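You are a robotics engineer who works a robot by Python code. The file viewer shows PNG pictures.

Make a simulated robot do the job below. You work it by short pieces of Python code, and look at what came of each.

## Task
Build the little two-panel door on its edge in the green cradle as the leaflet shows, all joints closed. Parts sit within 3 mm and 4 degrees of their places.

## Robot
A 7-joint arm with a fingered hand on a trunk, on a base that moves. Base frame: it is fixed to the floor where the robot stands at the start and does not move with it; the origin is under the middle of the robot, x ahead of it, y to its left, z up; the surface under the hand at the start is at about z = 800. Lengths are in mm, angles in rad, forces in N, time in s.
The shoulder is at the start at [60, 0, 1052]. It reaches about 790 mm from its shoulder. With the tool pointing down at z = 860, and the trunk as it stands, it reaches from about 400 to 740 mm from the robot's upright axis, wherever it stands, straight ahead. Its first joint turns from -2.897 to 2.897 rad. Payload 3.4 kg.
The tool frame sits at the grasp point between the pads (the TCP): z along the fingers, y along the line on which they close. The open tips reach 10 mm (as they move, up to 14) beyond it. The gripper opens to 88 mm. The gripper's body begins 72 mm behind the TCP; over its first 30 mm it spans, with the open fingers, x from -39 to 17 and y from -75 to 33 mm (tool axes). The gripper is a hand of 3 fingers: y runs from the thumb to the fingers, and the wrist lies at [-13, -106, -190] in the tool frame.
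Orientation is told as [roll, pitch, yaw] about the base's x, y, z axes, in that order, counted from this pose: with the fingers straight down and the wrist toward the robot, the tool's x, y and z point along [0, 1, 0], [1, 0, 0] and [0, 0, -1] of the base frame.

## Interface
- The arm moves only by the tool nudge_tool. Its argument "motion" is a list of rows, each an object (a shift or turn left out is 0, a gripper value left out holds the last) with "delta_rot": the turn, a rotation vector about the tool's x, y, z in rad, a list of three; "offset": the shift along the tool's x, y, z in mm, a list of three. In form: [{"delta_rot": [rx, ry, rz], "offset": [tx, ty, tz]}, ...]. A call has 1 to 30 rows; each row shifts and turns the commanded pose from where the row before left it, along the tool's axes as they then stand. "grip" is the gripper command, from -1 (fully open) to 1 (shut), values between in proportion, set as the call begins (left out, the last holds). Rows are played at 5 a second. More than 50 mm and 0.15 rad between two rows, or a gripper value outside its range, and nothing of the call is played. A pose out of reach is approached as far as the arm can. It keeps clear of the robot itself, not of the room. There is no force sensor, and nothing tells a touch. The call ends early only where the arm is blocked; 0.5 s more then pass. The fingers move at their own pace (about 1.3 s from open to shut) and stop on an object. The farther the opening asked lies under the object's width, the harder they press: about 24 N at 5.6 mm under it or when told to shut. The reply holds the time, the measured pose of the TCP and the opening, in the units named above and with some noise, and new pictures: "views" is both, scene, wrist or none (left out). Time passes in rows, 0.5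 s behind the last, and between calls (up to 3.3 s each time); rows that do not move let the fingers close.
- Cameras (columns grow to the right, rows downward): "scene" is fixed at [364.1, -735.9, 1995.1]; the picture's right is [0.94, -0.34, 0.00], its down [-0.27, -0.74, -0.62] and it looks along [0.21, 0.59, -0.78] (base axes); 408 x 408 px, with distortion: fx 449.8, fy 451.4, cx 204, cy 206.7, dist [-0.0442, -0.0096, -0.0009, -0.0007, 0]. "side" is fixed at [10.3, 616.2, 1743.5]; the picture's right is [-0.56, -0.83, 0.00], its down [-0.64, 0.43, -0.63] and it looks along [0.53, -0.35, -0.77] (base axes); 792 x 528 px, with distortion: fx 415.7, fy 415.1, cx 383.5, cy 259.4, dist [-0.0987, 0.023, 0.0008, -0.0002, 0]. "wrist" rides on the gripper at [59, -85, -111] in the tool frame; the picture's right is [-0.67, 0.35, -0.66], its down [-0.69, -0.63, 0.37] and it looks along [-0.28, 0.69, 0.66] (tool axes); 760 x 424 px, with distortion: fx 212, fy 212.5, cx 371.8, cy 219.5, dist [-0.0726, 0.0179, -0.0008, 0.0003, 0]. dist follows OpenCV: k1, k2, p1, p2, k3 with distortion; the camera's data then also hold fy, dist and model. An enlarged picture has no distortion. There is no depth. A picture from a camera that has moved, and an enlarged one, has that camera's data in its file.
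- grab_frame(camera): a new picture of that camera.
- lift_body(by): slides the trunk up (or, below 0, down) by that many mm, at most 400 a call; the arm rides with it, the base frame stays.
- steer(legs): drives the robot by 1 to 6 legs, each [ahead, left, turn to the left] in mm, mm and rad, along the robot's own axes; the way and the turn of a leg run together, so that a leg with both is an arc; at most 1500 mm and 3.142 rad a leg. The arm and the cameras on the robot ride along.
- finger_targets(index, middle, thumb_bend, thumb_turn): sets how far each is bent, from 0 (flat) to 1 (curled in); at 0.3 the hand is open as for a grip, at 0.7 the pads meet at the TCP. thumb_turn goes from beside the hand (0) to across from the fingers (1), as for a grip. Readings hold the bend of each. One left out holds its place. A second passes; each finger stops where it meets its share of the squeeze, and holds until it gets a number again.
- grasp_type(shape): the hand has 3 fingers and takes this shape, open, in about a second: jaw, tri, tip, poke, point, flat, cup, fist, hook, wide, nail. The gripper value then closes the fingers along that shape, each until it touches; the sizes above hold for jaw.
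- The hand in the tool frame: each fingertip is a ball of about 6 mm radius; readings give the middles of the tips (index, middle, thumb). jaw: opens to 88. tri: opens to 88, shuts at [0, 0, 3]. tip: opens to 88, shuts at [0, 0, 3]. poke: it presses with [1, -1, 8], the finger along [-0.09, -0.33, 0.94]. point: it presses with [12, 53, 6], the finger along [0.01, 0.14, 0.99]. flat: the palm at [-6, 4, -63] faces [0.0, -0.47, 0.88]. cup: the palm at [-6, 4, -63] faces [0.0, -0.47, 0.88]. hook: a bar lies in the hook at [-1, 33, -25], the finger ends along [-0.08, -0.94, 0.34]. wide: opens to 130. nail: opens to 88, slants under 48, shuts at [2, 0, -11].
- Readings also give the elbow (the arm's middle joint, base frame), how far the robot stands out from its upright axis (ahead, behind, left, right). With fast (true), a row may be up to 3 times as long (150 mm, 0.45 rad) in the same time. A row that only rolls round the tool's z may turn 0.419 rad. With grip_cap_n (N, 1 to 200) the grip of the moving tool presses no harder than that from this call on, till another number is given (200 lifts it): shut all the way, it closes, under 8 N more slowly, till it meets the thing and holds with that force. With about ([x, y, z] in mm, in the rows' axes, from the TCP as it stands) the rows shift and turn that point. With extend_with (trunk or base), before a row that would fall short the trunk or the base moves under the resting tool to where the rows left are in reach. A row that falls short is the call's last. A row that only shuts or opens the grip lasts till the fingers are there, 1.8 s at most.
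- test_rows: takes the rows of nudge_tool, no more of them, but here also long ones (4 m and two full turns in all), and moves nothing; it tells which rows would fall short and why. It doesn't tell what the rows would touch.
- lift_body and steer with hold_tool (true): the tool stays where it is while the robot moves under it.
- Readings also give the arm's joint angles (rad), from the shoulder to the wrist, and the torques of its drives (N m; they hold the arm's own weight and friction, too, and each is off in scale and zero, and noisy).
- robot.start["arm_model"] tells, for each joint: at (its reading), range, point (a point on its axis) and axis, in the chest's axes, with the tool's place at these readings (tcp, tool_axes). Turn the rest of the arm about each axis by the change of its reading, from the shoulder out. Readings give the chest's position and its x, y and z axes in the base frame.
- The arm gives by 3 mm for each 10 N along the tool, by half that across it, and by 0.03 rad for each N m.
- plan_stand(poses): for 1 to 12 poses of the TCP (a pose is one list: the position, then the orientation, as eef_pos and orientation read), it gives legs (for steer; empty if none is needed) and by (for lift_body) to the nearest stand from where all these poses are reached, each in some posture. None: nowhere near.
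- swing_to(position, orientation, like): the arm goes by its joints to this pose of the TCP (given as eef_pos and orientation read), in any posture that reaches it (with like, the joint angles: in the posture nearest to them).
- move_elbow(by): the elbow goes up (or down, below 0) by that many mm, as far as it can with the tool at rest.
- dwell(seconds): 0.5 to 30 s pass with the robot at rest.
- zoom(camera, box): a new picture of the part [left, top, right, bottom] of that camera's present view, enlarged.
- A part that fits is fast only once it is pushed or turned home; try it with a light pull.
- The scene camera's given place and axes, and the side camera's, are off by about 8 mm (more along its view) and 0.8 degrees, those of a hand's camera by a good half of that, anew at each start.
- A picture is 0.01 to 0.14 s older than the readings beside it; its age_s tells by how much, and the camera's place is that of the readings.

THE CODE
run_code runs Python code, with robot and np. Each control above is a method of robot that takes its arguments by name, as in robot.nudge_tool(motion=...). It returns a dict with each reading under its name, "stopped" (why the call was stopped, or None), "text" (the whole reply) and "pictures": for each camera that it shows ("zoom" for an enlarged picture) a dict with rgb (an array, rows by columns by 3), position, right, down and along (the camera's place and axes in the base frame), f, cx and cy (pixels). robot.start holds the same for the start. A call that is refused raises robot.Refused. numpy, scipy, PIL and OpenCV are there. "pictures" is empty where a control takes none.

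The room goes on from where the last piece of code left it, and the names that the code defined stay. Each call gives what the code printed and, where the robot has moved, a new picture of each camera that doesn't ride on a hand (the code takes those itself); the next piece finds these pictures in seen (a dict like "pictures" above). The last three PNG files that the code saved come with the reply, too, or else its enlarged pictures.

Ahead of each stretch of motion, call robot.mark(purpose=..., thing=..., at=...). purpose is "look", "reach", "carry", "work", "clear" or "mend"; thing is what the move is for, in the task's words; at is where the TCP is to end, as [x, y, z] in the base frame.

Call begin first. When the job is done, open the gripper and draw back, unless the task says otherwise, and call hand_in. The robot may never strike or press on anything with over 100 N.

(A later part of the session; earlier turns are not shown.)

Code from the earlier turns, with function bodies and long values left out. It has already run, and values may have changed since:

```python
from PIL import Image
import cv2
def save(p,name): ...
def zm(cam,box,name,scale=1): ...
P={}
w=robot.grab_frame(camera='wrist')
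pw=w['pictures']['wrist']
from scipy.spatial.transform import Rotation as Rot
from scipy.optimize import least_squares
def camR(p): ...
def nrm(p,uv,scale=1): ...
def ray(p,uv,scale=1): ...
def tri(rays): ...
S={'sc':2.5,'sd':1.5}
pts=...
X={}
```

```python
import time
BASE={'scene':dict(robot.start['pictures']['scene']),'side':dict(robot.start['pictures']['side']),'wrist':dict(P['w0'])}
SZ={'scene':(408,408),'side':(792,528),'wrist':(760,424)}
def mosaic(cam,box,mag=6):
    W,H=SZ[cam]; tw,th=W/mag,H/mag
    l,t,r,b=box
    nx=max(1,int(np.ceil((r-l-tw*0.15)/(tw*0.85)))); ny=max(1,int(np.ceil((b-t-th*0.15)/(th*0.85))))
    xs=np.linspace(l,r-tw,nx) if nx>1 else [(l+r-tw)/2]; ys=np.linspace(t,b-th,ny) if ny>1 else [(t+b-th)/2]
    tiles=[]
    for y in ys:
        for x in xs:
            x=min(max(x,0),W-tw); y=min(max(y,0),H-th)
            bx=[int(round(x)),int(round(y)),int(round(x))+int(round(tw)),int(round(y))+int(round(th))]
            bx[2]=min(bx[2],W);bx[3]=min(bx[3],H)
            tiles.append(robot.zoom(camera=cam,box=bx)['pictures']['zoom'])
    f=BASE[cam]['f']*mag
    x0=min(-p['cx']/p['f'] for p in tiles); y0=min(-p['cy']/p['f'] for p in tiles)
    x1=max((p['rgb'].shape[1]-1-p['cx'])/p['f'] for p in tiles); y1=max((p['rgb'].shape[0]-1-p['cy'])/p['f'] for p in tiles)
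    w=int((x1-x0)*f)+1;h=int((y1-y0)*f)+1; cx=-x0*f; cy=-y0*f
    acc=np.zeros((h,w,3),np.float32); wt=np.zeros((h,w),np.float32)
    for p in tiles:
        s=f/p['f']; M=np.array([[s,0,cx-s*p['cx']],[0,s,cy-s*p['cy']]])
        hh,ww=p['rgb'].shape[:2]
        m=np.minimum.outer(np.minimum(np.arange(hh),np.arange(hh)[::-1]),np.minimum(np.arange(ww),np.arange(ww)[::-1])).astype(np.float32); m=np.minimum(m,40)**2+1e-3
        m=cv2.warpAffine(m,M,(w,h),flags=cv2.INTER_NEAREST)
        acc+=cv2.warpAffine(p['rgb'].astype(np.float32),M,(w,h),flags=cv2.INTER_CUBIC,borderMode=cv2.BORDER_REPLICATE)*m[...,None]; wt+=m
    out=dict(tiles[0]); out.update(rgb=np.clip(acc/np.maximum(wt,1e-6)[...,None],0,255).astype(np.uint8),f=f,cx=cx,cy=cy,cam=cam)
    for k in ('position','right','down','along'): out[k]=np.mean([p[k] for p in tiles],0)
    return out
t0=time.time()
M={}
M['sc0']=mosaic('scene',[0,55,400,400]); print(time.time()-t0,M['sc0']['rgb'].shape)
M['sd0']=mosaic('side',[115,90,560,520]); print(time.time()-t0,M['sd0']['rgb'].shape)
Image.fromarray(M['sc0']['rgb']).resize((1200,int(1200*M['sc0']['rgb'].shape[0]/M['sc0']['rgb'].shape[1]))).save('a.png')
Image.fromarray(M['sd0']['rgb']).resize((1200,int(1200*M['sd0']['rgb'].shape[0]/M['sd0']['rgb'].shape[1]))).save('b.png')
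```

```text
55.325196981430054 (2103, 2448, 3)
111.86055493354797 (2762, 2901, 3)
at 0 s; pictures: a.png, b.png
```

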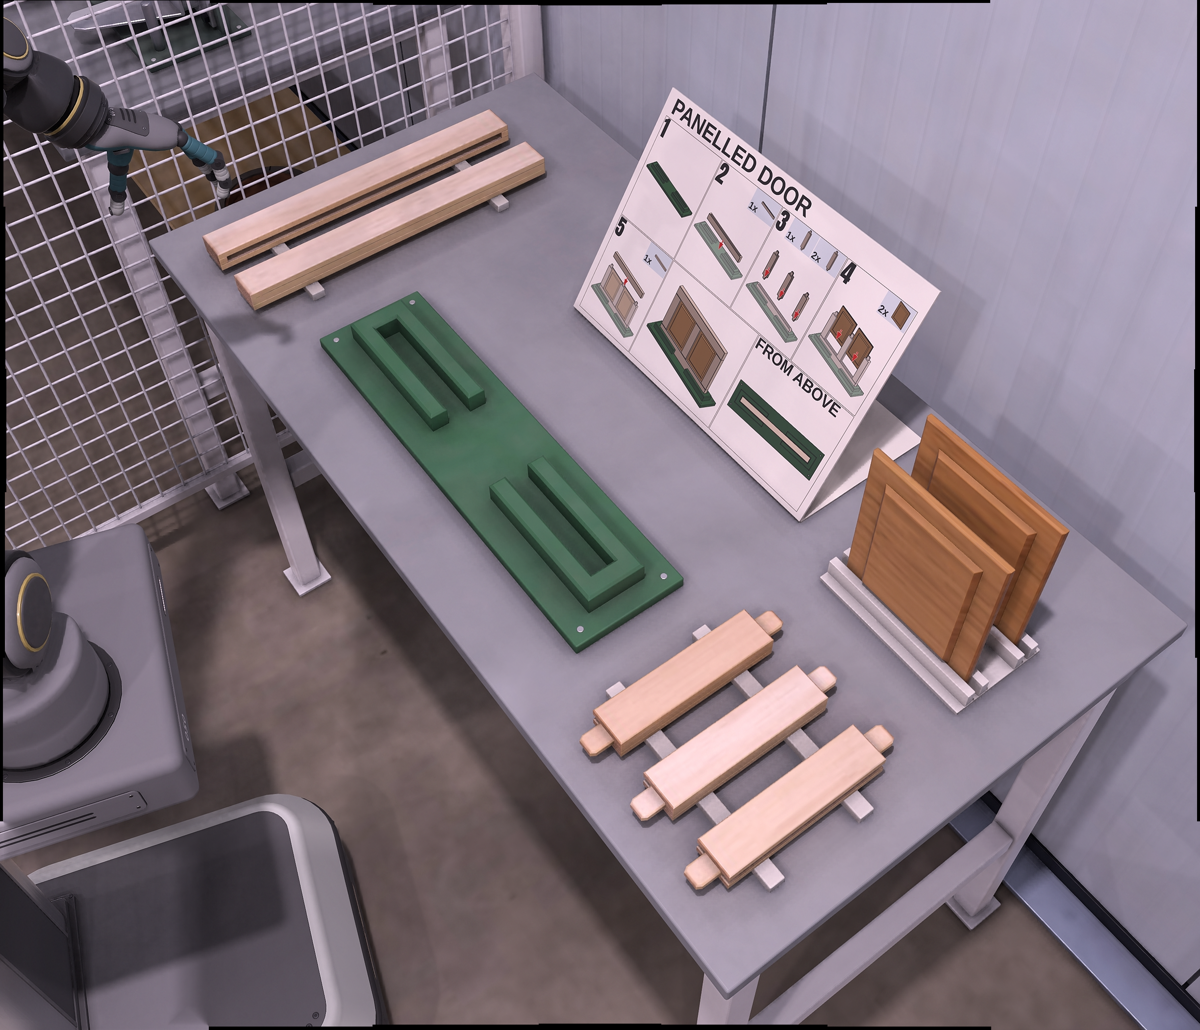

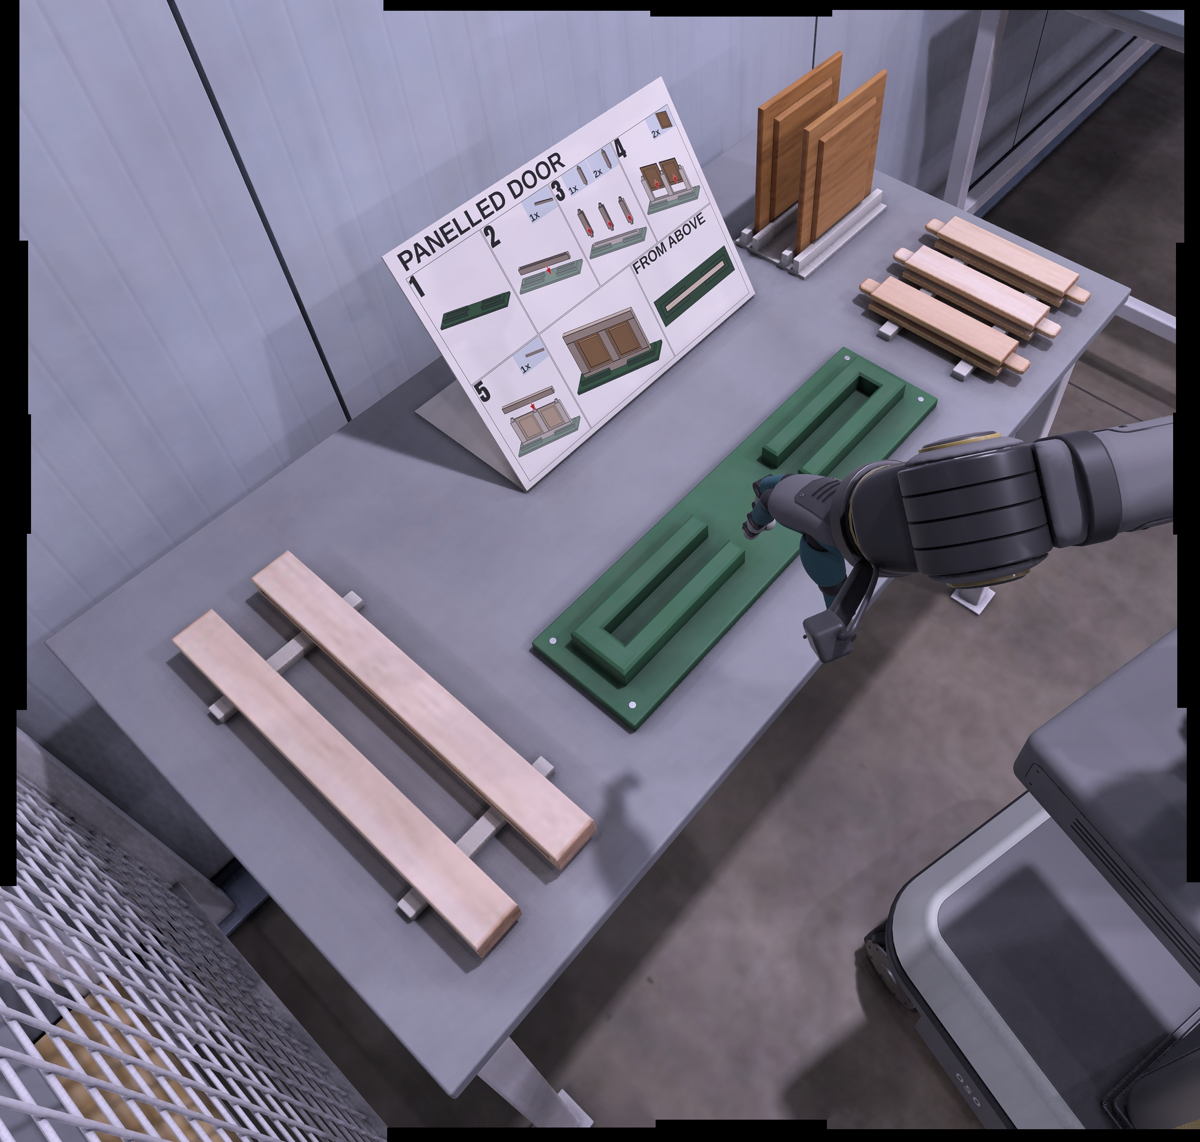

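```python
def crop(p,box,name,s=1,grid=None,img=None):
    im=(p['rgb'] if img is None else img); l,t,r,b=[int(v) for v in box]
    l=max(l,0);t=max(t,0)
    c=cv2.resize(im[t:b,l:r],None,fx=s,fy=s,interpolation=cv2.INTER_CUBIC if s>=1 else cv2.INTER_AREA).copy()
    if grid:
        for x in range((l//grid+1)*grid,r,grid):
            X_=int((x-l+.5)*s-.5); cv2.line(c,(X_,0),(X_,10),(255,255,0),1); cv2.putText(c,str(x),(X_+2,22),0,0.4,(255,255,0),1)
        for y in range((t//grid+1)*grid,b,grid):
            Y_=int((y-t+.5)*s-.5); cv2.line(c,(0,Y_),(10,Y_),(255,255,0),1); cv2.putText(c,str(y),(12,Y_+4),0,0.4,(255,255,0),1)
    if name: Image.fromarray(c).save(name)
    return c
M['w0']=mosaic('wrist',[60,30,490,370],mag=4); print(M['w0']['rgb'].shape)
crop(M['sc0'],[0,0,560,520],'a.png',2,50)
crop(M['w0'],[0,0,3000,3000],'b.png',0.7,200)
```

```text
(1464, 1865, 3)
at 0 s; pictures: a.png, b.png
```

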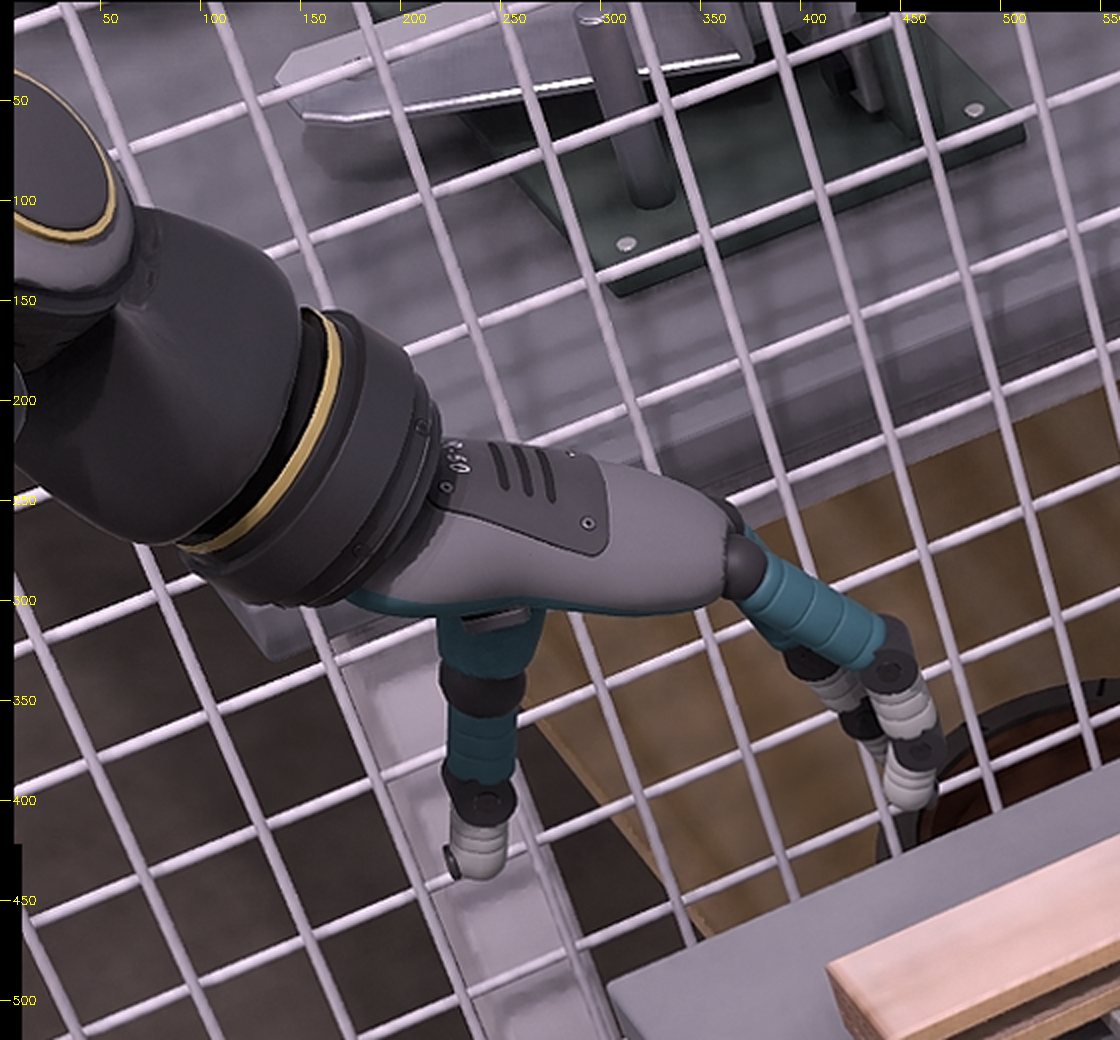

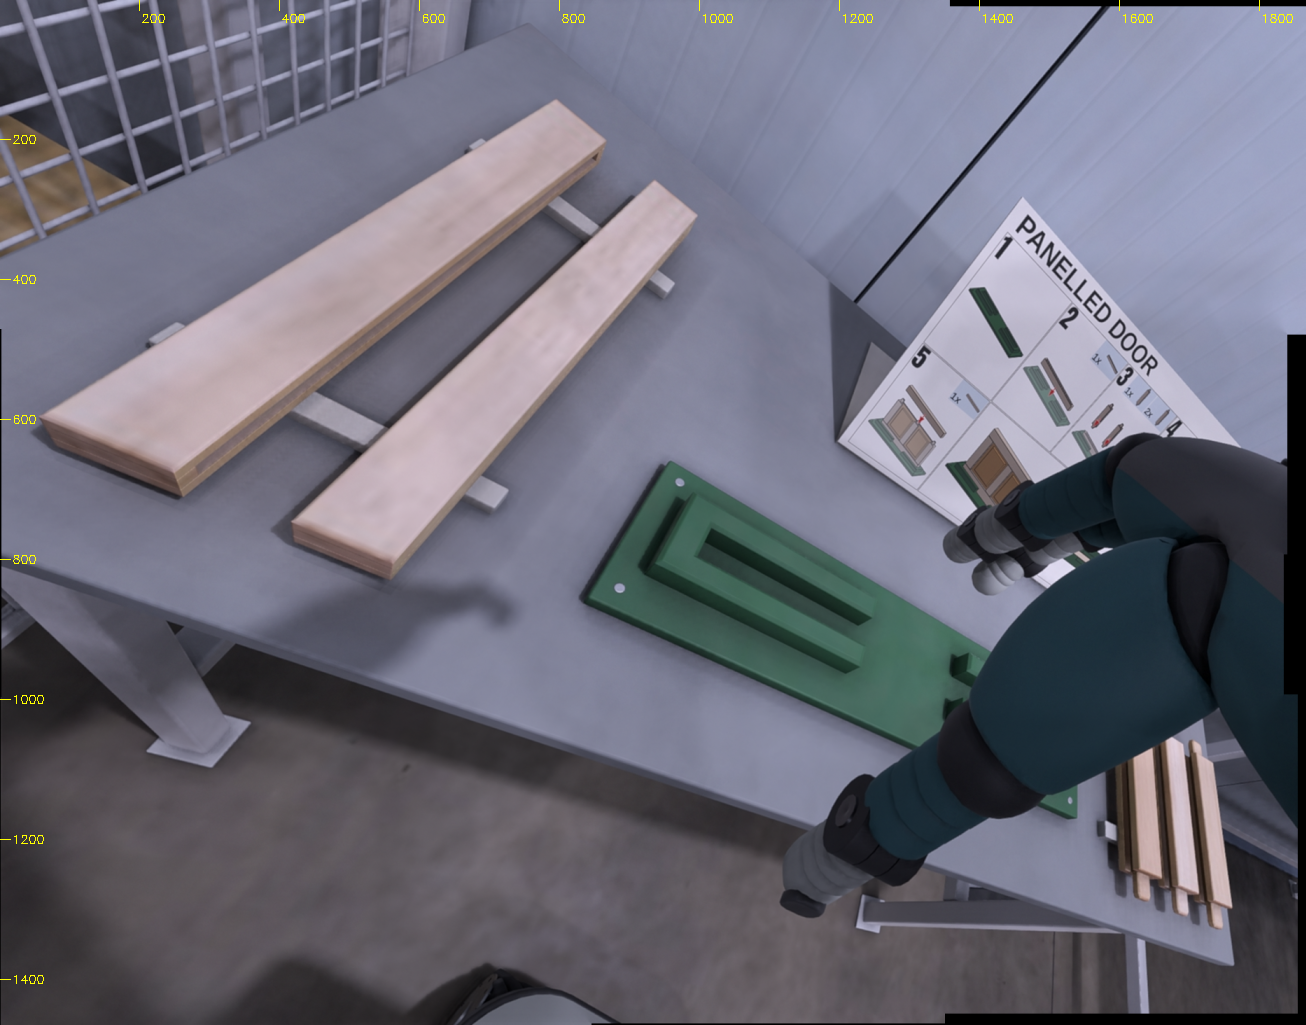

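```python
R0=np.array([[0,1,0],[1,0,0],[0,0,-1.]]).T
def Rof(ori): return Rot.from_euler('xyz',ori).as_matrix()@R0
def oriof(R): return Rot.from_matrix(R@R0.T).as_euler('xyz')
def Rz(a): return Rot.from_rotvec([0,0,a]).as_matrix()
def Rx(a): return Rot.from_rotvec([a,0,0]).as_matrix()
def Ry(a): return Rot.from_rotvec([0,a,0]).as_matrix()
# camera corrections: rotation vector (mrad, camera axes) and shift (mm, camera axes)
C={'scene':np.zeros(6),'side':np.zeros(6),'wrist':np.zeros(6)}
def campose(p,C_=None):
    c=(C_ or C)[p['cam']]; R=camR(p)
    return np.array(p['position'])+R@c[3:], R@Rot.from_rotvec(c[:3]*1e-3).as_matrix()
def proj(p,Xw,C_=None):
    o,R=campose(p,C_); q=(np.atleast_2d(Xw)-o)@R
    return np.c_[q[:,0]/q[:,2]*p['f']+p['cx'],q[:,1]/q[:,2]*p['f']+p['cy']]
def rayc(p,uv):
    o,R=campose(p); d=R@np.array([(uv[0]-p['cx'])/p['f'],(uv[1]-p['cy'])/p['f'],1]); return o,d/np.linalg.norm(d)
def onz(p,uv,z):
    o,d=rayc(p,uv); return o+d*(z-o[2])/d[2]
obs=[]
for k,o in pts.items():
    for n,uv in o:
        m=M['sc0' if n[:2]=='sc' else 'sd0']; q=nrm(P[n],uv,S[n[:2]])
        obs.append((k,m,q*m['f']+[m['cx'],m['cy']]))
for k,uv in {'scrFL':(679.5,482),'scrNL':(619.5,588),'scrNR':(1070,800),'sA_nr':(389,562),'sA_nl':(292,521),'sA_fr':(697,215),'sA_fl':(655,180),'sB_nr':(176,474),'sB_nl':(40,416),'sB_fr':(605,140),'sB_fl':(556,99)}.items():
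    obs.append((k,M['w0'],(np.array(uv)+.5)/0.7-.5))
tips=np.array(robot.start['fingertips']); tw=np.array(robot.start['eef_pos'])+tips@Rof(robot.start['orientation']).T
print(proj(M['sc0'],tw),proj(M['sd0'],tw),proj(M['w0'],tw)*0.7)
keys=list(pts)
def unpack(x):
    return {'scene':x[:6],'side':x[6:12],'wrist':x[12:18]},dict(zip(keys,x[18:].reshape(-1,3)))
def res(x):
    C_,X_=unpack(x); r=[]
    for k,m,uv in obs: r+=list((proj(m,X_[k],C_)[0]-uv)/1.5)
    r+=list(x[:6]/[8,8,8,5,5,8])+list(x[6:12]/[8,8,8,5,5,8])+list(x[12:18]/[5,5,5,3,3,4])
    for a,b in [('scrFL','scrNL'),('scrFL','scrFR'),('scrFL','scrNR'),('sA_nr','sA_fl'),('sA_nr','sB_fl'),('sA_nr','sB_nl'),('sA_nr','r3_nr'),('sA_nr','r3_fr'),('sA_nr','r1_nr'),('sA_nr','r1_fl')]: r.append((X_[a][2]-X_[b][2])/0.5)
    return np.array(r)
x0=np.r_[np.zeros(18),np.array([X[k] for k in keys]).ravel()]
s=least_squares(res,x0,loss='soft_l1'); C,X=unpack(s.x); print(C, np.std(s.fun[:2*len(obs)])*1.5)
d=X['scrFL']+X['scrNL']-X['scrFR']-X['scrNR']; yaw=np.arctan2(d[1],d[0])-np.pi/2; O=(X['scrFL']+X['scrNL']+X['scrFR']+X['scrNR'])/4; print(yaw,np.degrees(yaw),O)
for k in keys: print(k,Rz(-yaw)@(X[k]-[O[0],O[1],0]))
print(proj(M['sc0'],tw),proj(M['sd0'],tw),proj(M['w0'],tw)*0.7)
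```

```text
[[443.13 360.21]
 [448.92 380.77]
 [234.13 412.27]] [[1831.96 1274.72]
 [1871.32 1255.23]
 [2058.44 1513.72]] [[970.67 546.93]
 [997.12 580.03]
 [831.47 877.68]]
{'scene': array([ 3.95, -5.14,  7.82,  1.07,  1.72,  3.17]), 'side': array([-1.  ,  9.55,  1.61, -4.26, -0.5 , -0.17]), 'wrist': array([ 7.32,  1.08, -0.7 ,  0.4 ,  0.89, -1.79])} 0.7605865262140779
0.2883043483513861 16.518622375803897 [547.5  212.39 810.98]
scrFL [ 54.56 257.71 810.97]
scrNL [-54.56 257.6  811.  ]
scrFR [  54.58 -257.56  810.98]
scrNR [ -54.58 -257.76  810.97]
slotFL [ 15.73 223.08 833.86]
slotNL [-14.49 223.64 832.87]
slotFR [  15.55 -224.31  834.78]
slotNR [ -15.07 -223.67  833.4 ]
sA_nr [-110.99  367.6   834.71]
sA_nl [-110.27  411.27  835.4 ]
sA_fr [333.18 366.44 833.71]
sA_fl [332.23 410.28 834.74]
sB_nr [-111.    456.53  834.38]
sB_nl [-110.04  502.74  834.69]
sB_fr [332.45 457.31 833.98]
sB_fl [332.28 501.67 834.75]
r1_nl [-106.03 -352.34  834.14]
r1_nr [-105.81 -396.97  834.72]
r1_fl [  85.41 -351.75  834.59]
r1_fr [  85.29 -397.14  834.53]
r2_nl [-105.82 -433.04  834.68]
r2_nr [-105.92 -477.4   834.97]
r2_fl [  85.6  -432.92  834.39]
r2_fr [  85.24 -478.01  834.73]
r3_nl [-105.89 -514.13  834.66]
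r3_nr [-106.2 -558.5  834.8]
r3_fl [  85.67 -513.83  833.9 ]
r3_fr [  84.98 -558.64  834.75]
p1_l [ 216.86 -369.2  1014.76]
p1_r [ 217.42 -541.18 1014.09]
p2_l [ 287.97 -369.35 1013.74]
p2_r [ 288.29 -541.05 1013.6 ]
[[450.37 373.54]
 [456.27 394.  ]
 [241.99 427.3 ]] [[1822.95 1273.68]
 [1862.1  1254.09]
 [2050.46 1511.86]] [[968.46 548.67]
 [994.69 581.53]
 [829.82 873.84]]
at 0 s; pictures: none, as the robot has not moved
```

```python
TF=dict(x=O[0],y=O[1],yaw=yaw)
def T2W(p): return np.atleast_2d(p)@Rz(TF['yaw']).T+[TF['x'],TF['y'],0] if np.ndim(p)>1 else Rz(TF['yaw'])@np.array(p,float)+[TF['x'],TF['y'],0]
def W2T(p): return (np.array(p,float)-[TF['x'],TF['y'],0])@Rz(TF['yaw'])
def look(m,pt,half,s,name=None,grid=20,img=None):
    c=proj(m,T2W(pt))[0]; return crop(m,[c[0]-half,c[1]-half,c[0]+half,c[1]+half],name,s,grid,img)
def tile(ims,name,n=None):
    n=n or len(ims); h=max(i.shape[0] for i in ims); w=max(i.shape[1] for i in ims)
    out=np.zeros((h*int(np.ceil(len(ims)/n)),w*n,3),np.uint8)
    for k,i in enumerate(ims): out[k//n*h:k//n*h+i.shape[0],k%n*w:k%n*w+i.shape[1]]=i
    Image.fromarray(out).save(name)
tile([look(M['sc0'],[-90,460,820],75,4),look(M['sc0'],[310,460,820],75,4),look(M['sc0'],[-20,360,810],75,4),look(M['sd0'],[-100,390,820],100,3)],'a.png',2)
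tile([look(M['sc0'],[-110,-536,820],100,3),look(M['sd0'],[-110,-374,820],75,4),look(M['sd0'],[90,-374,820],75,4),look(M['sc0'],[-110,-455,820],100,3)],'b.png',2)
tile([look(M['sc0'],[0,220,825],100,3),look(M['sc0'],[0,70,825],100,3),look(M['sd0'],[0,-220,825],75,4),look(M['sd0'],[0,220,825],120,2.5)],'c.png',2)
```

```text
at 0 s; pictures: a.png, b.png, c.png
```

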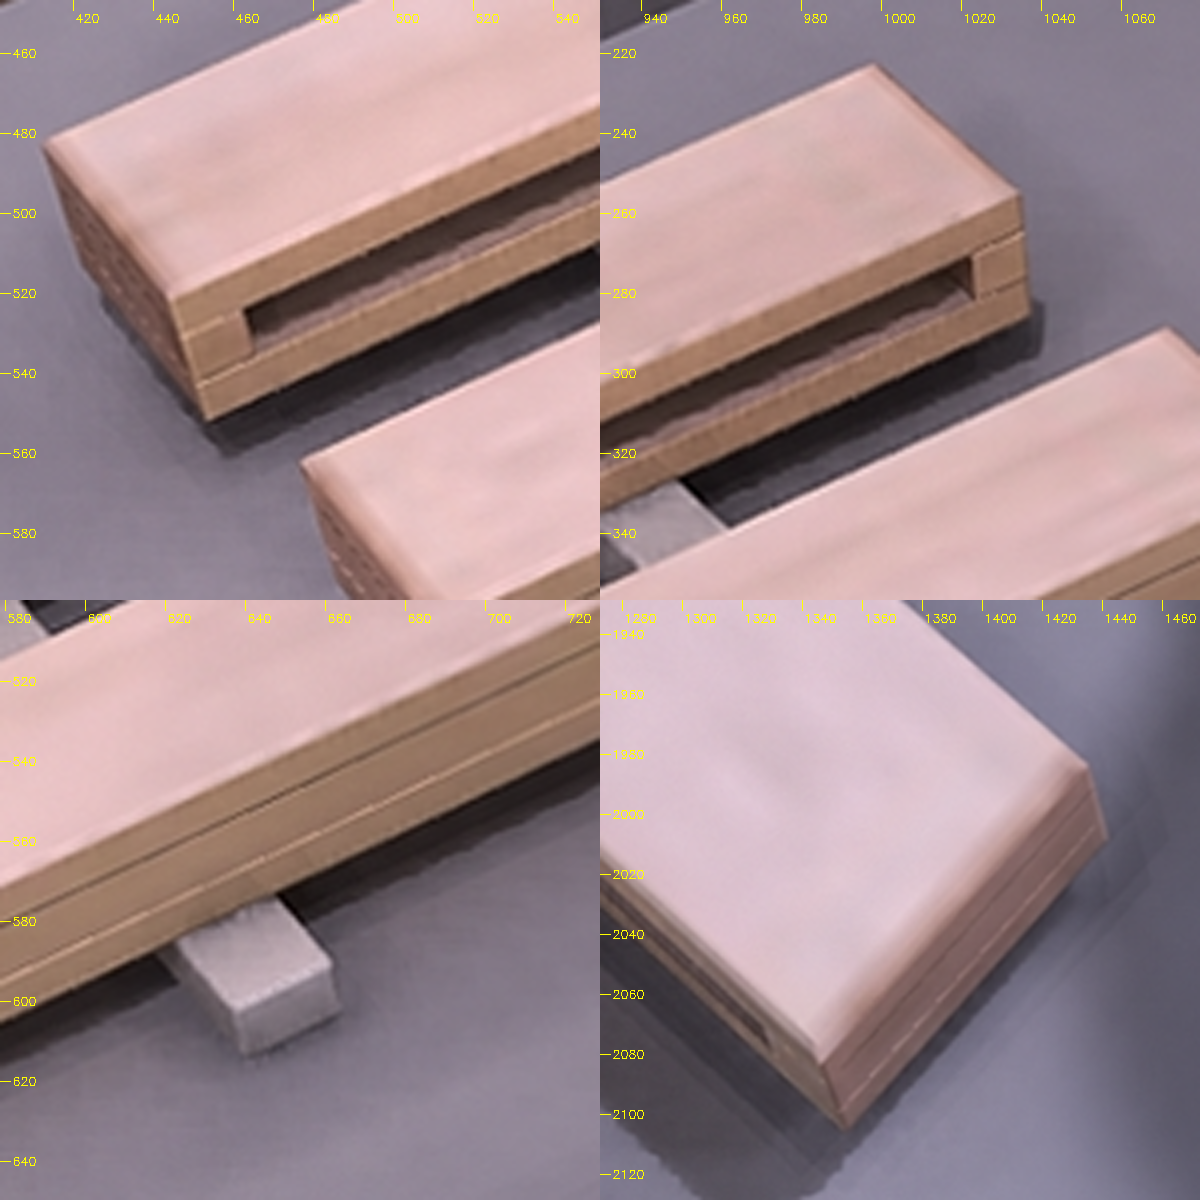

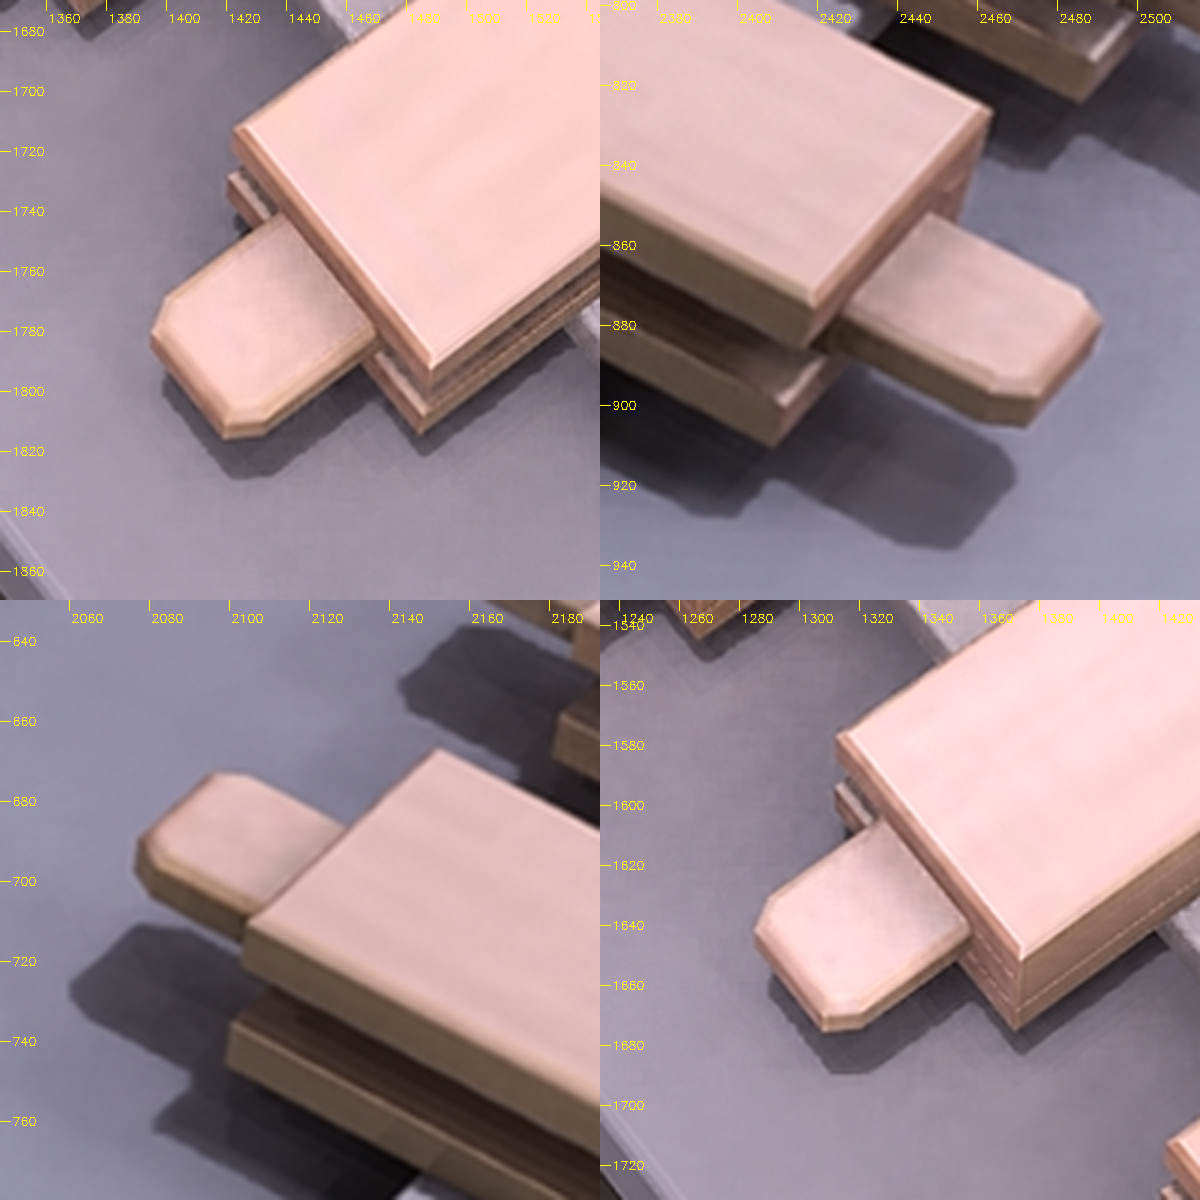

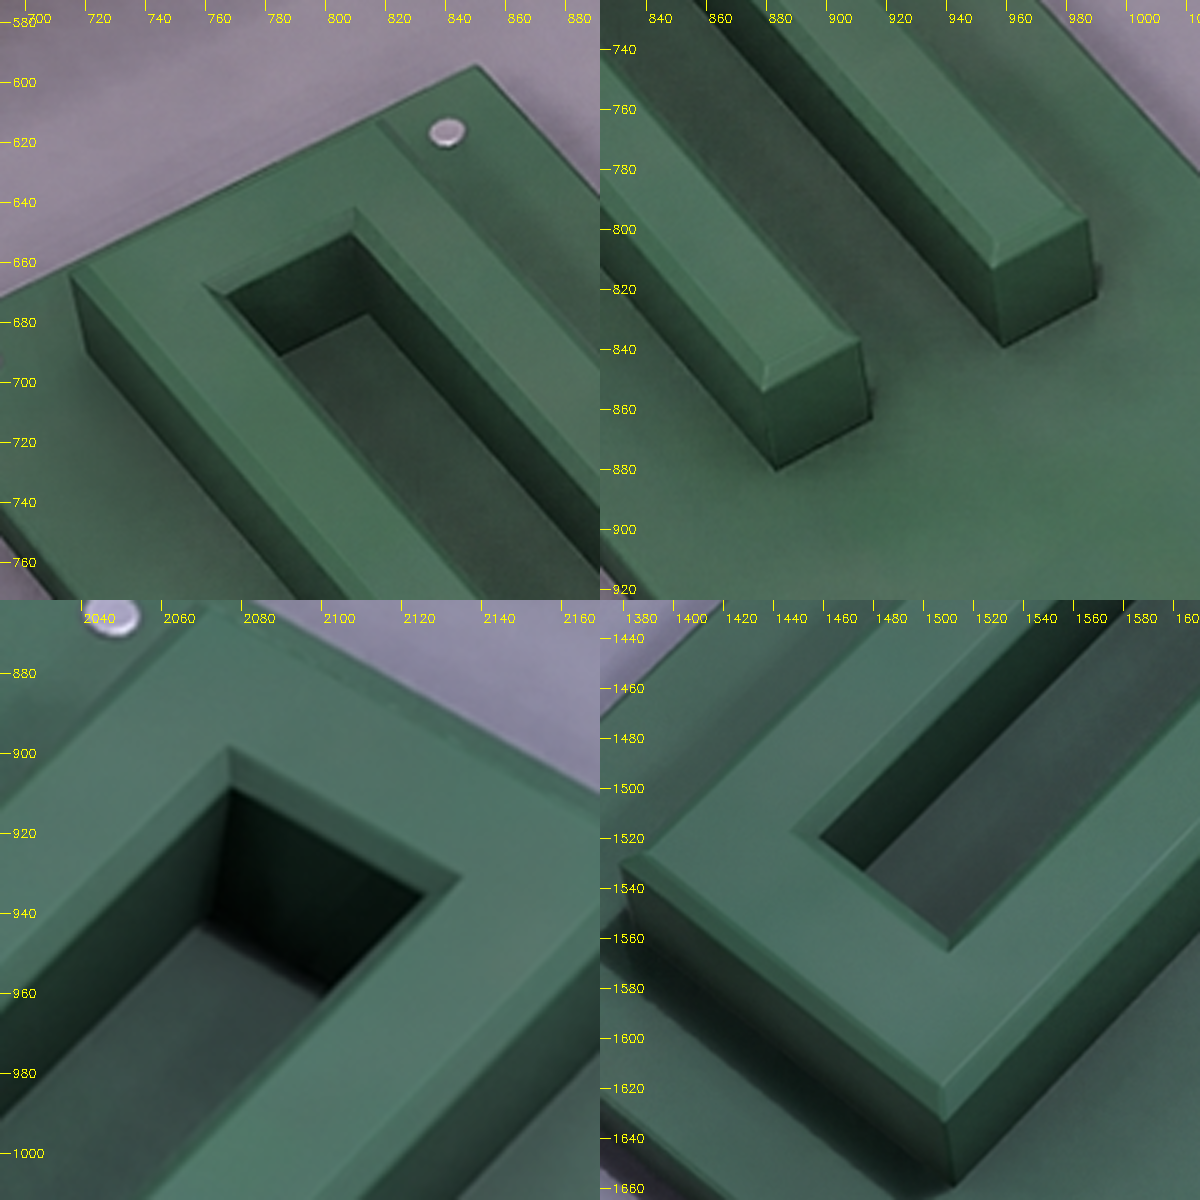

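```python
def onp(m,uv,ax,val):
    o,d=rayc(m,uv); o=W2T(o); d=d@Rz(TF['yaw']); return o+d*(val-o[ax])/d[ax]
def tpx(m,pt,half,s,xy,off=(0,0)):
    c=proj(m,T2W(pt))[0]; l,t=int(c[0]-half),int(c[1]-half)
    return np.array([(xy[0]-off[0]+.5)/s-.5+l,(xy[1]-off[1]+.5)/s-.5+t])
sc,sd=M['sc0'],M['sd0']
print('stile B near end, face v=456.8')
for xy in [(171,298),(206,421),(243,311),(252,352),(184,335),(196,389)]: print(xy,onp(sc,tpx(sc,[-90,460,820],75,4,xy),1,456.8))
print('far end')
for xy in [(1020,195),(1030,313),(971,255),(975,300)]: print(xy,onp(sc,tpx(sc,[310,460,820],75,4,xy,(600,0)),1,456.8))
print('rail r1 near end u=-106 (side cam)')
for xy in [(815,303),(806,347),(782,410),(775,447),(992,112),(945,178),(958,218)]: print(xy,onp(sd,tpx(sd,[-110,-374,820],75,4,xy,(600,0)),0,-106))
print('rail r3 near end (scene)')
for xy in [(237,127),(433,366),(421,433),(229,180),(282,213),(377,326)]: print(xy,onp(sc,tpx(sc,[-110,-536,820],100,3,xy),0,-106))
print('tenon')
for a,b in [((152,337),(1036,393)),((226,434),(1100,322))]:
    print(onp(sc,tpx(sc,[-110,-536,820],100,3,a),2,823.5),onp(sd,tpx(sd,[-110,-374,820],75,4,b,(600,0)),2,823.5))
for b in [(845,303),(930,211),(990,378),(1082,288)]: print(onp(sd,tpx(sd,[-110,-374,820],75,4,b,(600,0)),2,825.2))
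print('cradle')
for xy in [(766,391),(777,470),(859,341),(872,419),(995,266),(1004,347),(1087,219),(1097,297)]: 
    print(xy,onp(sc,tpx(sc,[0,70,825],100,3,xy,(600,0)),2,810),onp(sc,tpx(sc,[0,70,825],100,3,xy,(600,0)),2,833))
for xy in [(231,786),(424,896),(229,746),(461,877),(205,920)]: print(xy,onp(sd,tpx(sd,[0,-220,825],75,4,xy,(0,600)),1,-223.5),onp(sd,tpx(sd,[0,-220,825],75,4,xy,(0,600)),2,836))
# table corners, leaflet
f1=2448/1200; f2=2901/1200
for n,a,b in [('tabNL',(149,241),(454,1094)),('tabFL',(535,73),(46,643)),('tabNR',(727,987),(1131,289)),('leafBL',(574,307),(527,490)),('leafBR',(800,520),(755,296)),('leafTL',(673,88),(382,258)),('leafTR',(940,292),(661,77)),('plateNL',(320,341),(634,724)),('plateFR',(683,579),(845,347)),('plateNR',(577,647),(937,399)),('rackNL',(821,579),(803,276)),('rackNR',(958,711),(886,204))]:
    x,e=tri([rayc(sc,np.array(a)*f1+.5),rayc(sd,np.array(b)*f2+.7)]); print(n,W2T(x),e)
print('robot',W2T([0,0,0]))
```

```text
stile B near end, face v=456.8
(171, 298) [-110.84  456.8   835.21]
(206, 421) [-111.59  456.8   809.36]
(243, 311) [-100.65  456.8   826.77]
(252, 352) [-101.26  456.8   818.36]
(184, 335) [-110.69  456.8   827.29]
(196, 389) [-111.53  456.8   816.22]
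far end
(1020, 195) [333.04 456.8  833.84]
(1030, 313) [333.01 456.8  808.83]
(971, 255) [322.27 456.8  826.2 ]
(975, 300) [322.25 456.8  816.67]
rail r1 near end u=-106 (side cam)
(815, 303) [-106.   -351.15  835.9 ]
(806, 347) [-106.   -352.85  826.5 ]
(782, 410) [-106.   -351.05  816.34]
(775, 447) [-106.   -352.71  808.07]
(992, 112) [-106.   -397.05  834.47]
(945, 178) [-106.   -386.61  830.58]
(958, 218) [-106.   -396.97  815.13]
rail r3 near end (scene)
(237, 127) [-106.   -514.13  837.03]
(433, 366) [-106.   -559.38  837.67]
(421, 433) [-106.   -559.16  810.82]
(229, 180) [-106.   -513.62  816.06]
(282, 213) [-106.   -525.43  826.91]
(377, 326) [-106.   -547.44  828.26]
tenon
[-132.22 -527.66  823.5 ] [-131.63 -367.37  823.5 ]
[-132.56 -545.46  823.5 ] [-131.81 -383.68  823.5 ]
[-105.53 -364.13  825.2 ]
[-105.75 -385.58  825.2 ]
[-126.33 -364.28  825.2 ]
[-127.58 -385.86  825.2 ]
cradle
(766, 391) [-27.16  79.07 810.  ] [-35.28  60.85 833.  ]
(777, 470) [-35.83  61.03 810.  ] [-43.78  43.15 833.  ]
(859, 341) [ -6.22  79.08 810.  ] [-14.74  60.85 833.  ]
(872, 419) [-14.65  60.92 810.  ] [-23.02  43.05 833.  ]
(995, 266) [ 25.05  79.49 810.  ] [ 15.92  61.25 833.  ]
(1004, 347) [ 15.28  61.02 810.  ] [  6.34  43.14 833.  ]
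(1087, 219) [ 45.95  78.95 810.  ] [ 36.4   60.73 833.  ]
(1097, 297) [ 36.53  60.93 810.  ] [ 27.17  43.06 833.  ]
(231, 786) [  14.76 -223.5   833.71] [  13.72 -221.57  836.  ]
(424, 896) [ -14.2  -223.5   833.58] [ -15.22 -221.46  836.  ]
(229, 746) [  15.9  -223.5   840.19] [  17.81 -227.05  836.  ]
(461, 877) [ -18.7  -223.5   840.17] [ -16.96 -227.04  836.  ]
(205, 920) [  15.49 -223.5   808.4 ] [   3.33 -200.91  836.  ]
tabNL [-161.41  582.48  795.45] [0.9, 0.9]
tabFL [464.52 583.96 790.81] [0.9, 0.9]
tabNR [-160.02 -622.42  797.53] [1.9, 1.9]
leafBL [219.61 136.97 799.22] [0.5, 0.5]
leafBR [ 224.01 -284.95  798.64] [2.3, 2.3]
leafTL [ 371.8   139.85 1060.78] [0.2, 0.2]
leafTR [ 375.59 -284.66 1062.02] [0.3, 0.3]
plateNL [-69.25 270.34 808.08] [1.1, 1.1]
plateFR [  68.52 -273.27  809.72] [1.0, 1.0]
plateNR [ -69.1  -272.63  808.92] [0.5, 0.5]
rackNL [ 193.68 -356.19  799.42] [1.2, 1.2]
rackNR [ 193.15 -555.86  803.67] [0.4, 0.4]
robot [-585.29  -47.96    0.  ]
at 0 s; pictures: none, as the robot has not moved
```

```python
crop(M['sc0'],[0,100,1200,1300],'a.png',1,100)
crop(M['sd0'],[0,1500,1700,2762],'b.png',0.8,100)
tile([crop(M['sd0'],[1750,1100,2250,1650],None,1.6,50),crop(M['w0'],[1080,580,1865,1350],None,1.1,50)],'c.png')
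```

```text
at 0 s; pictures: a.png, b.png, c.png
```

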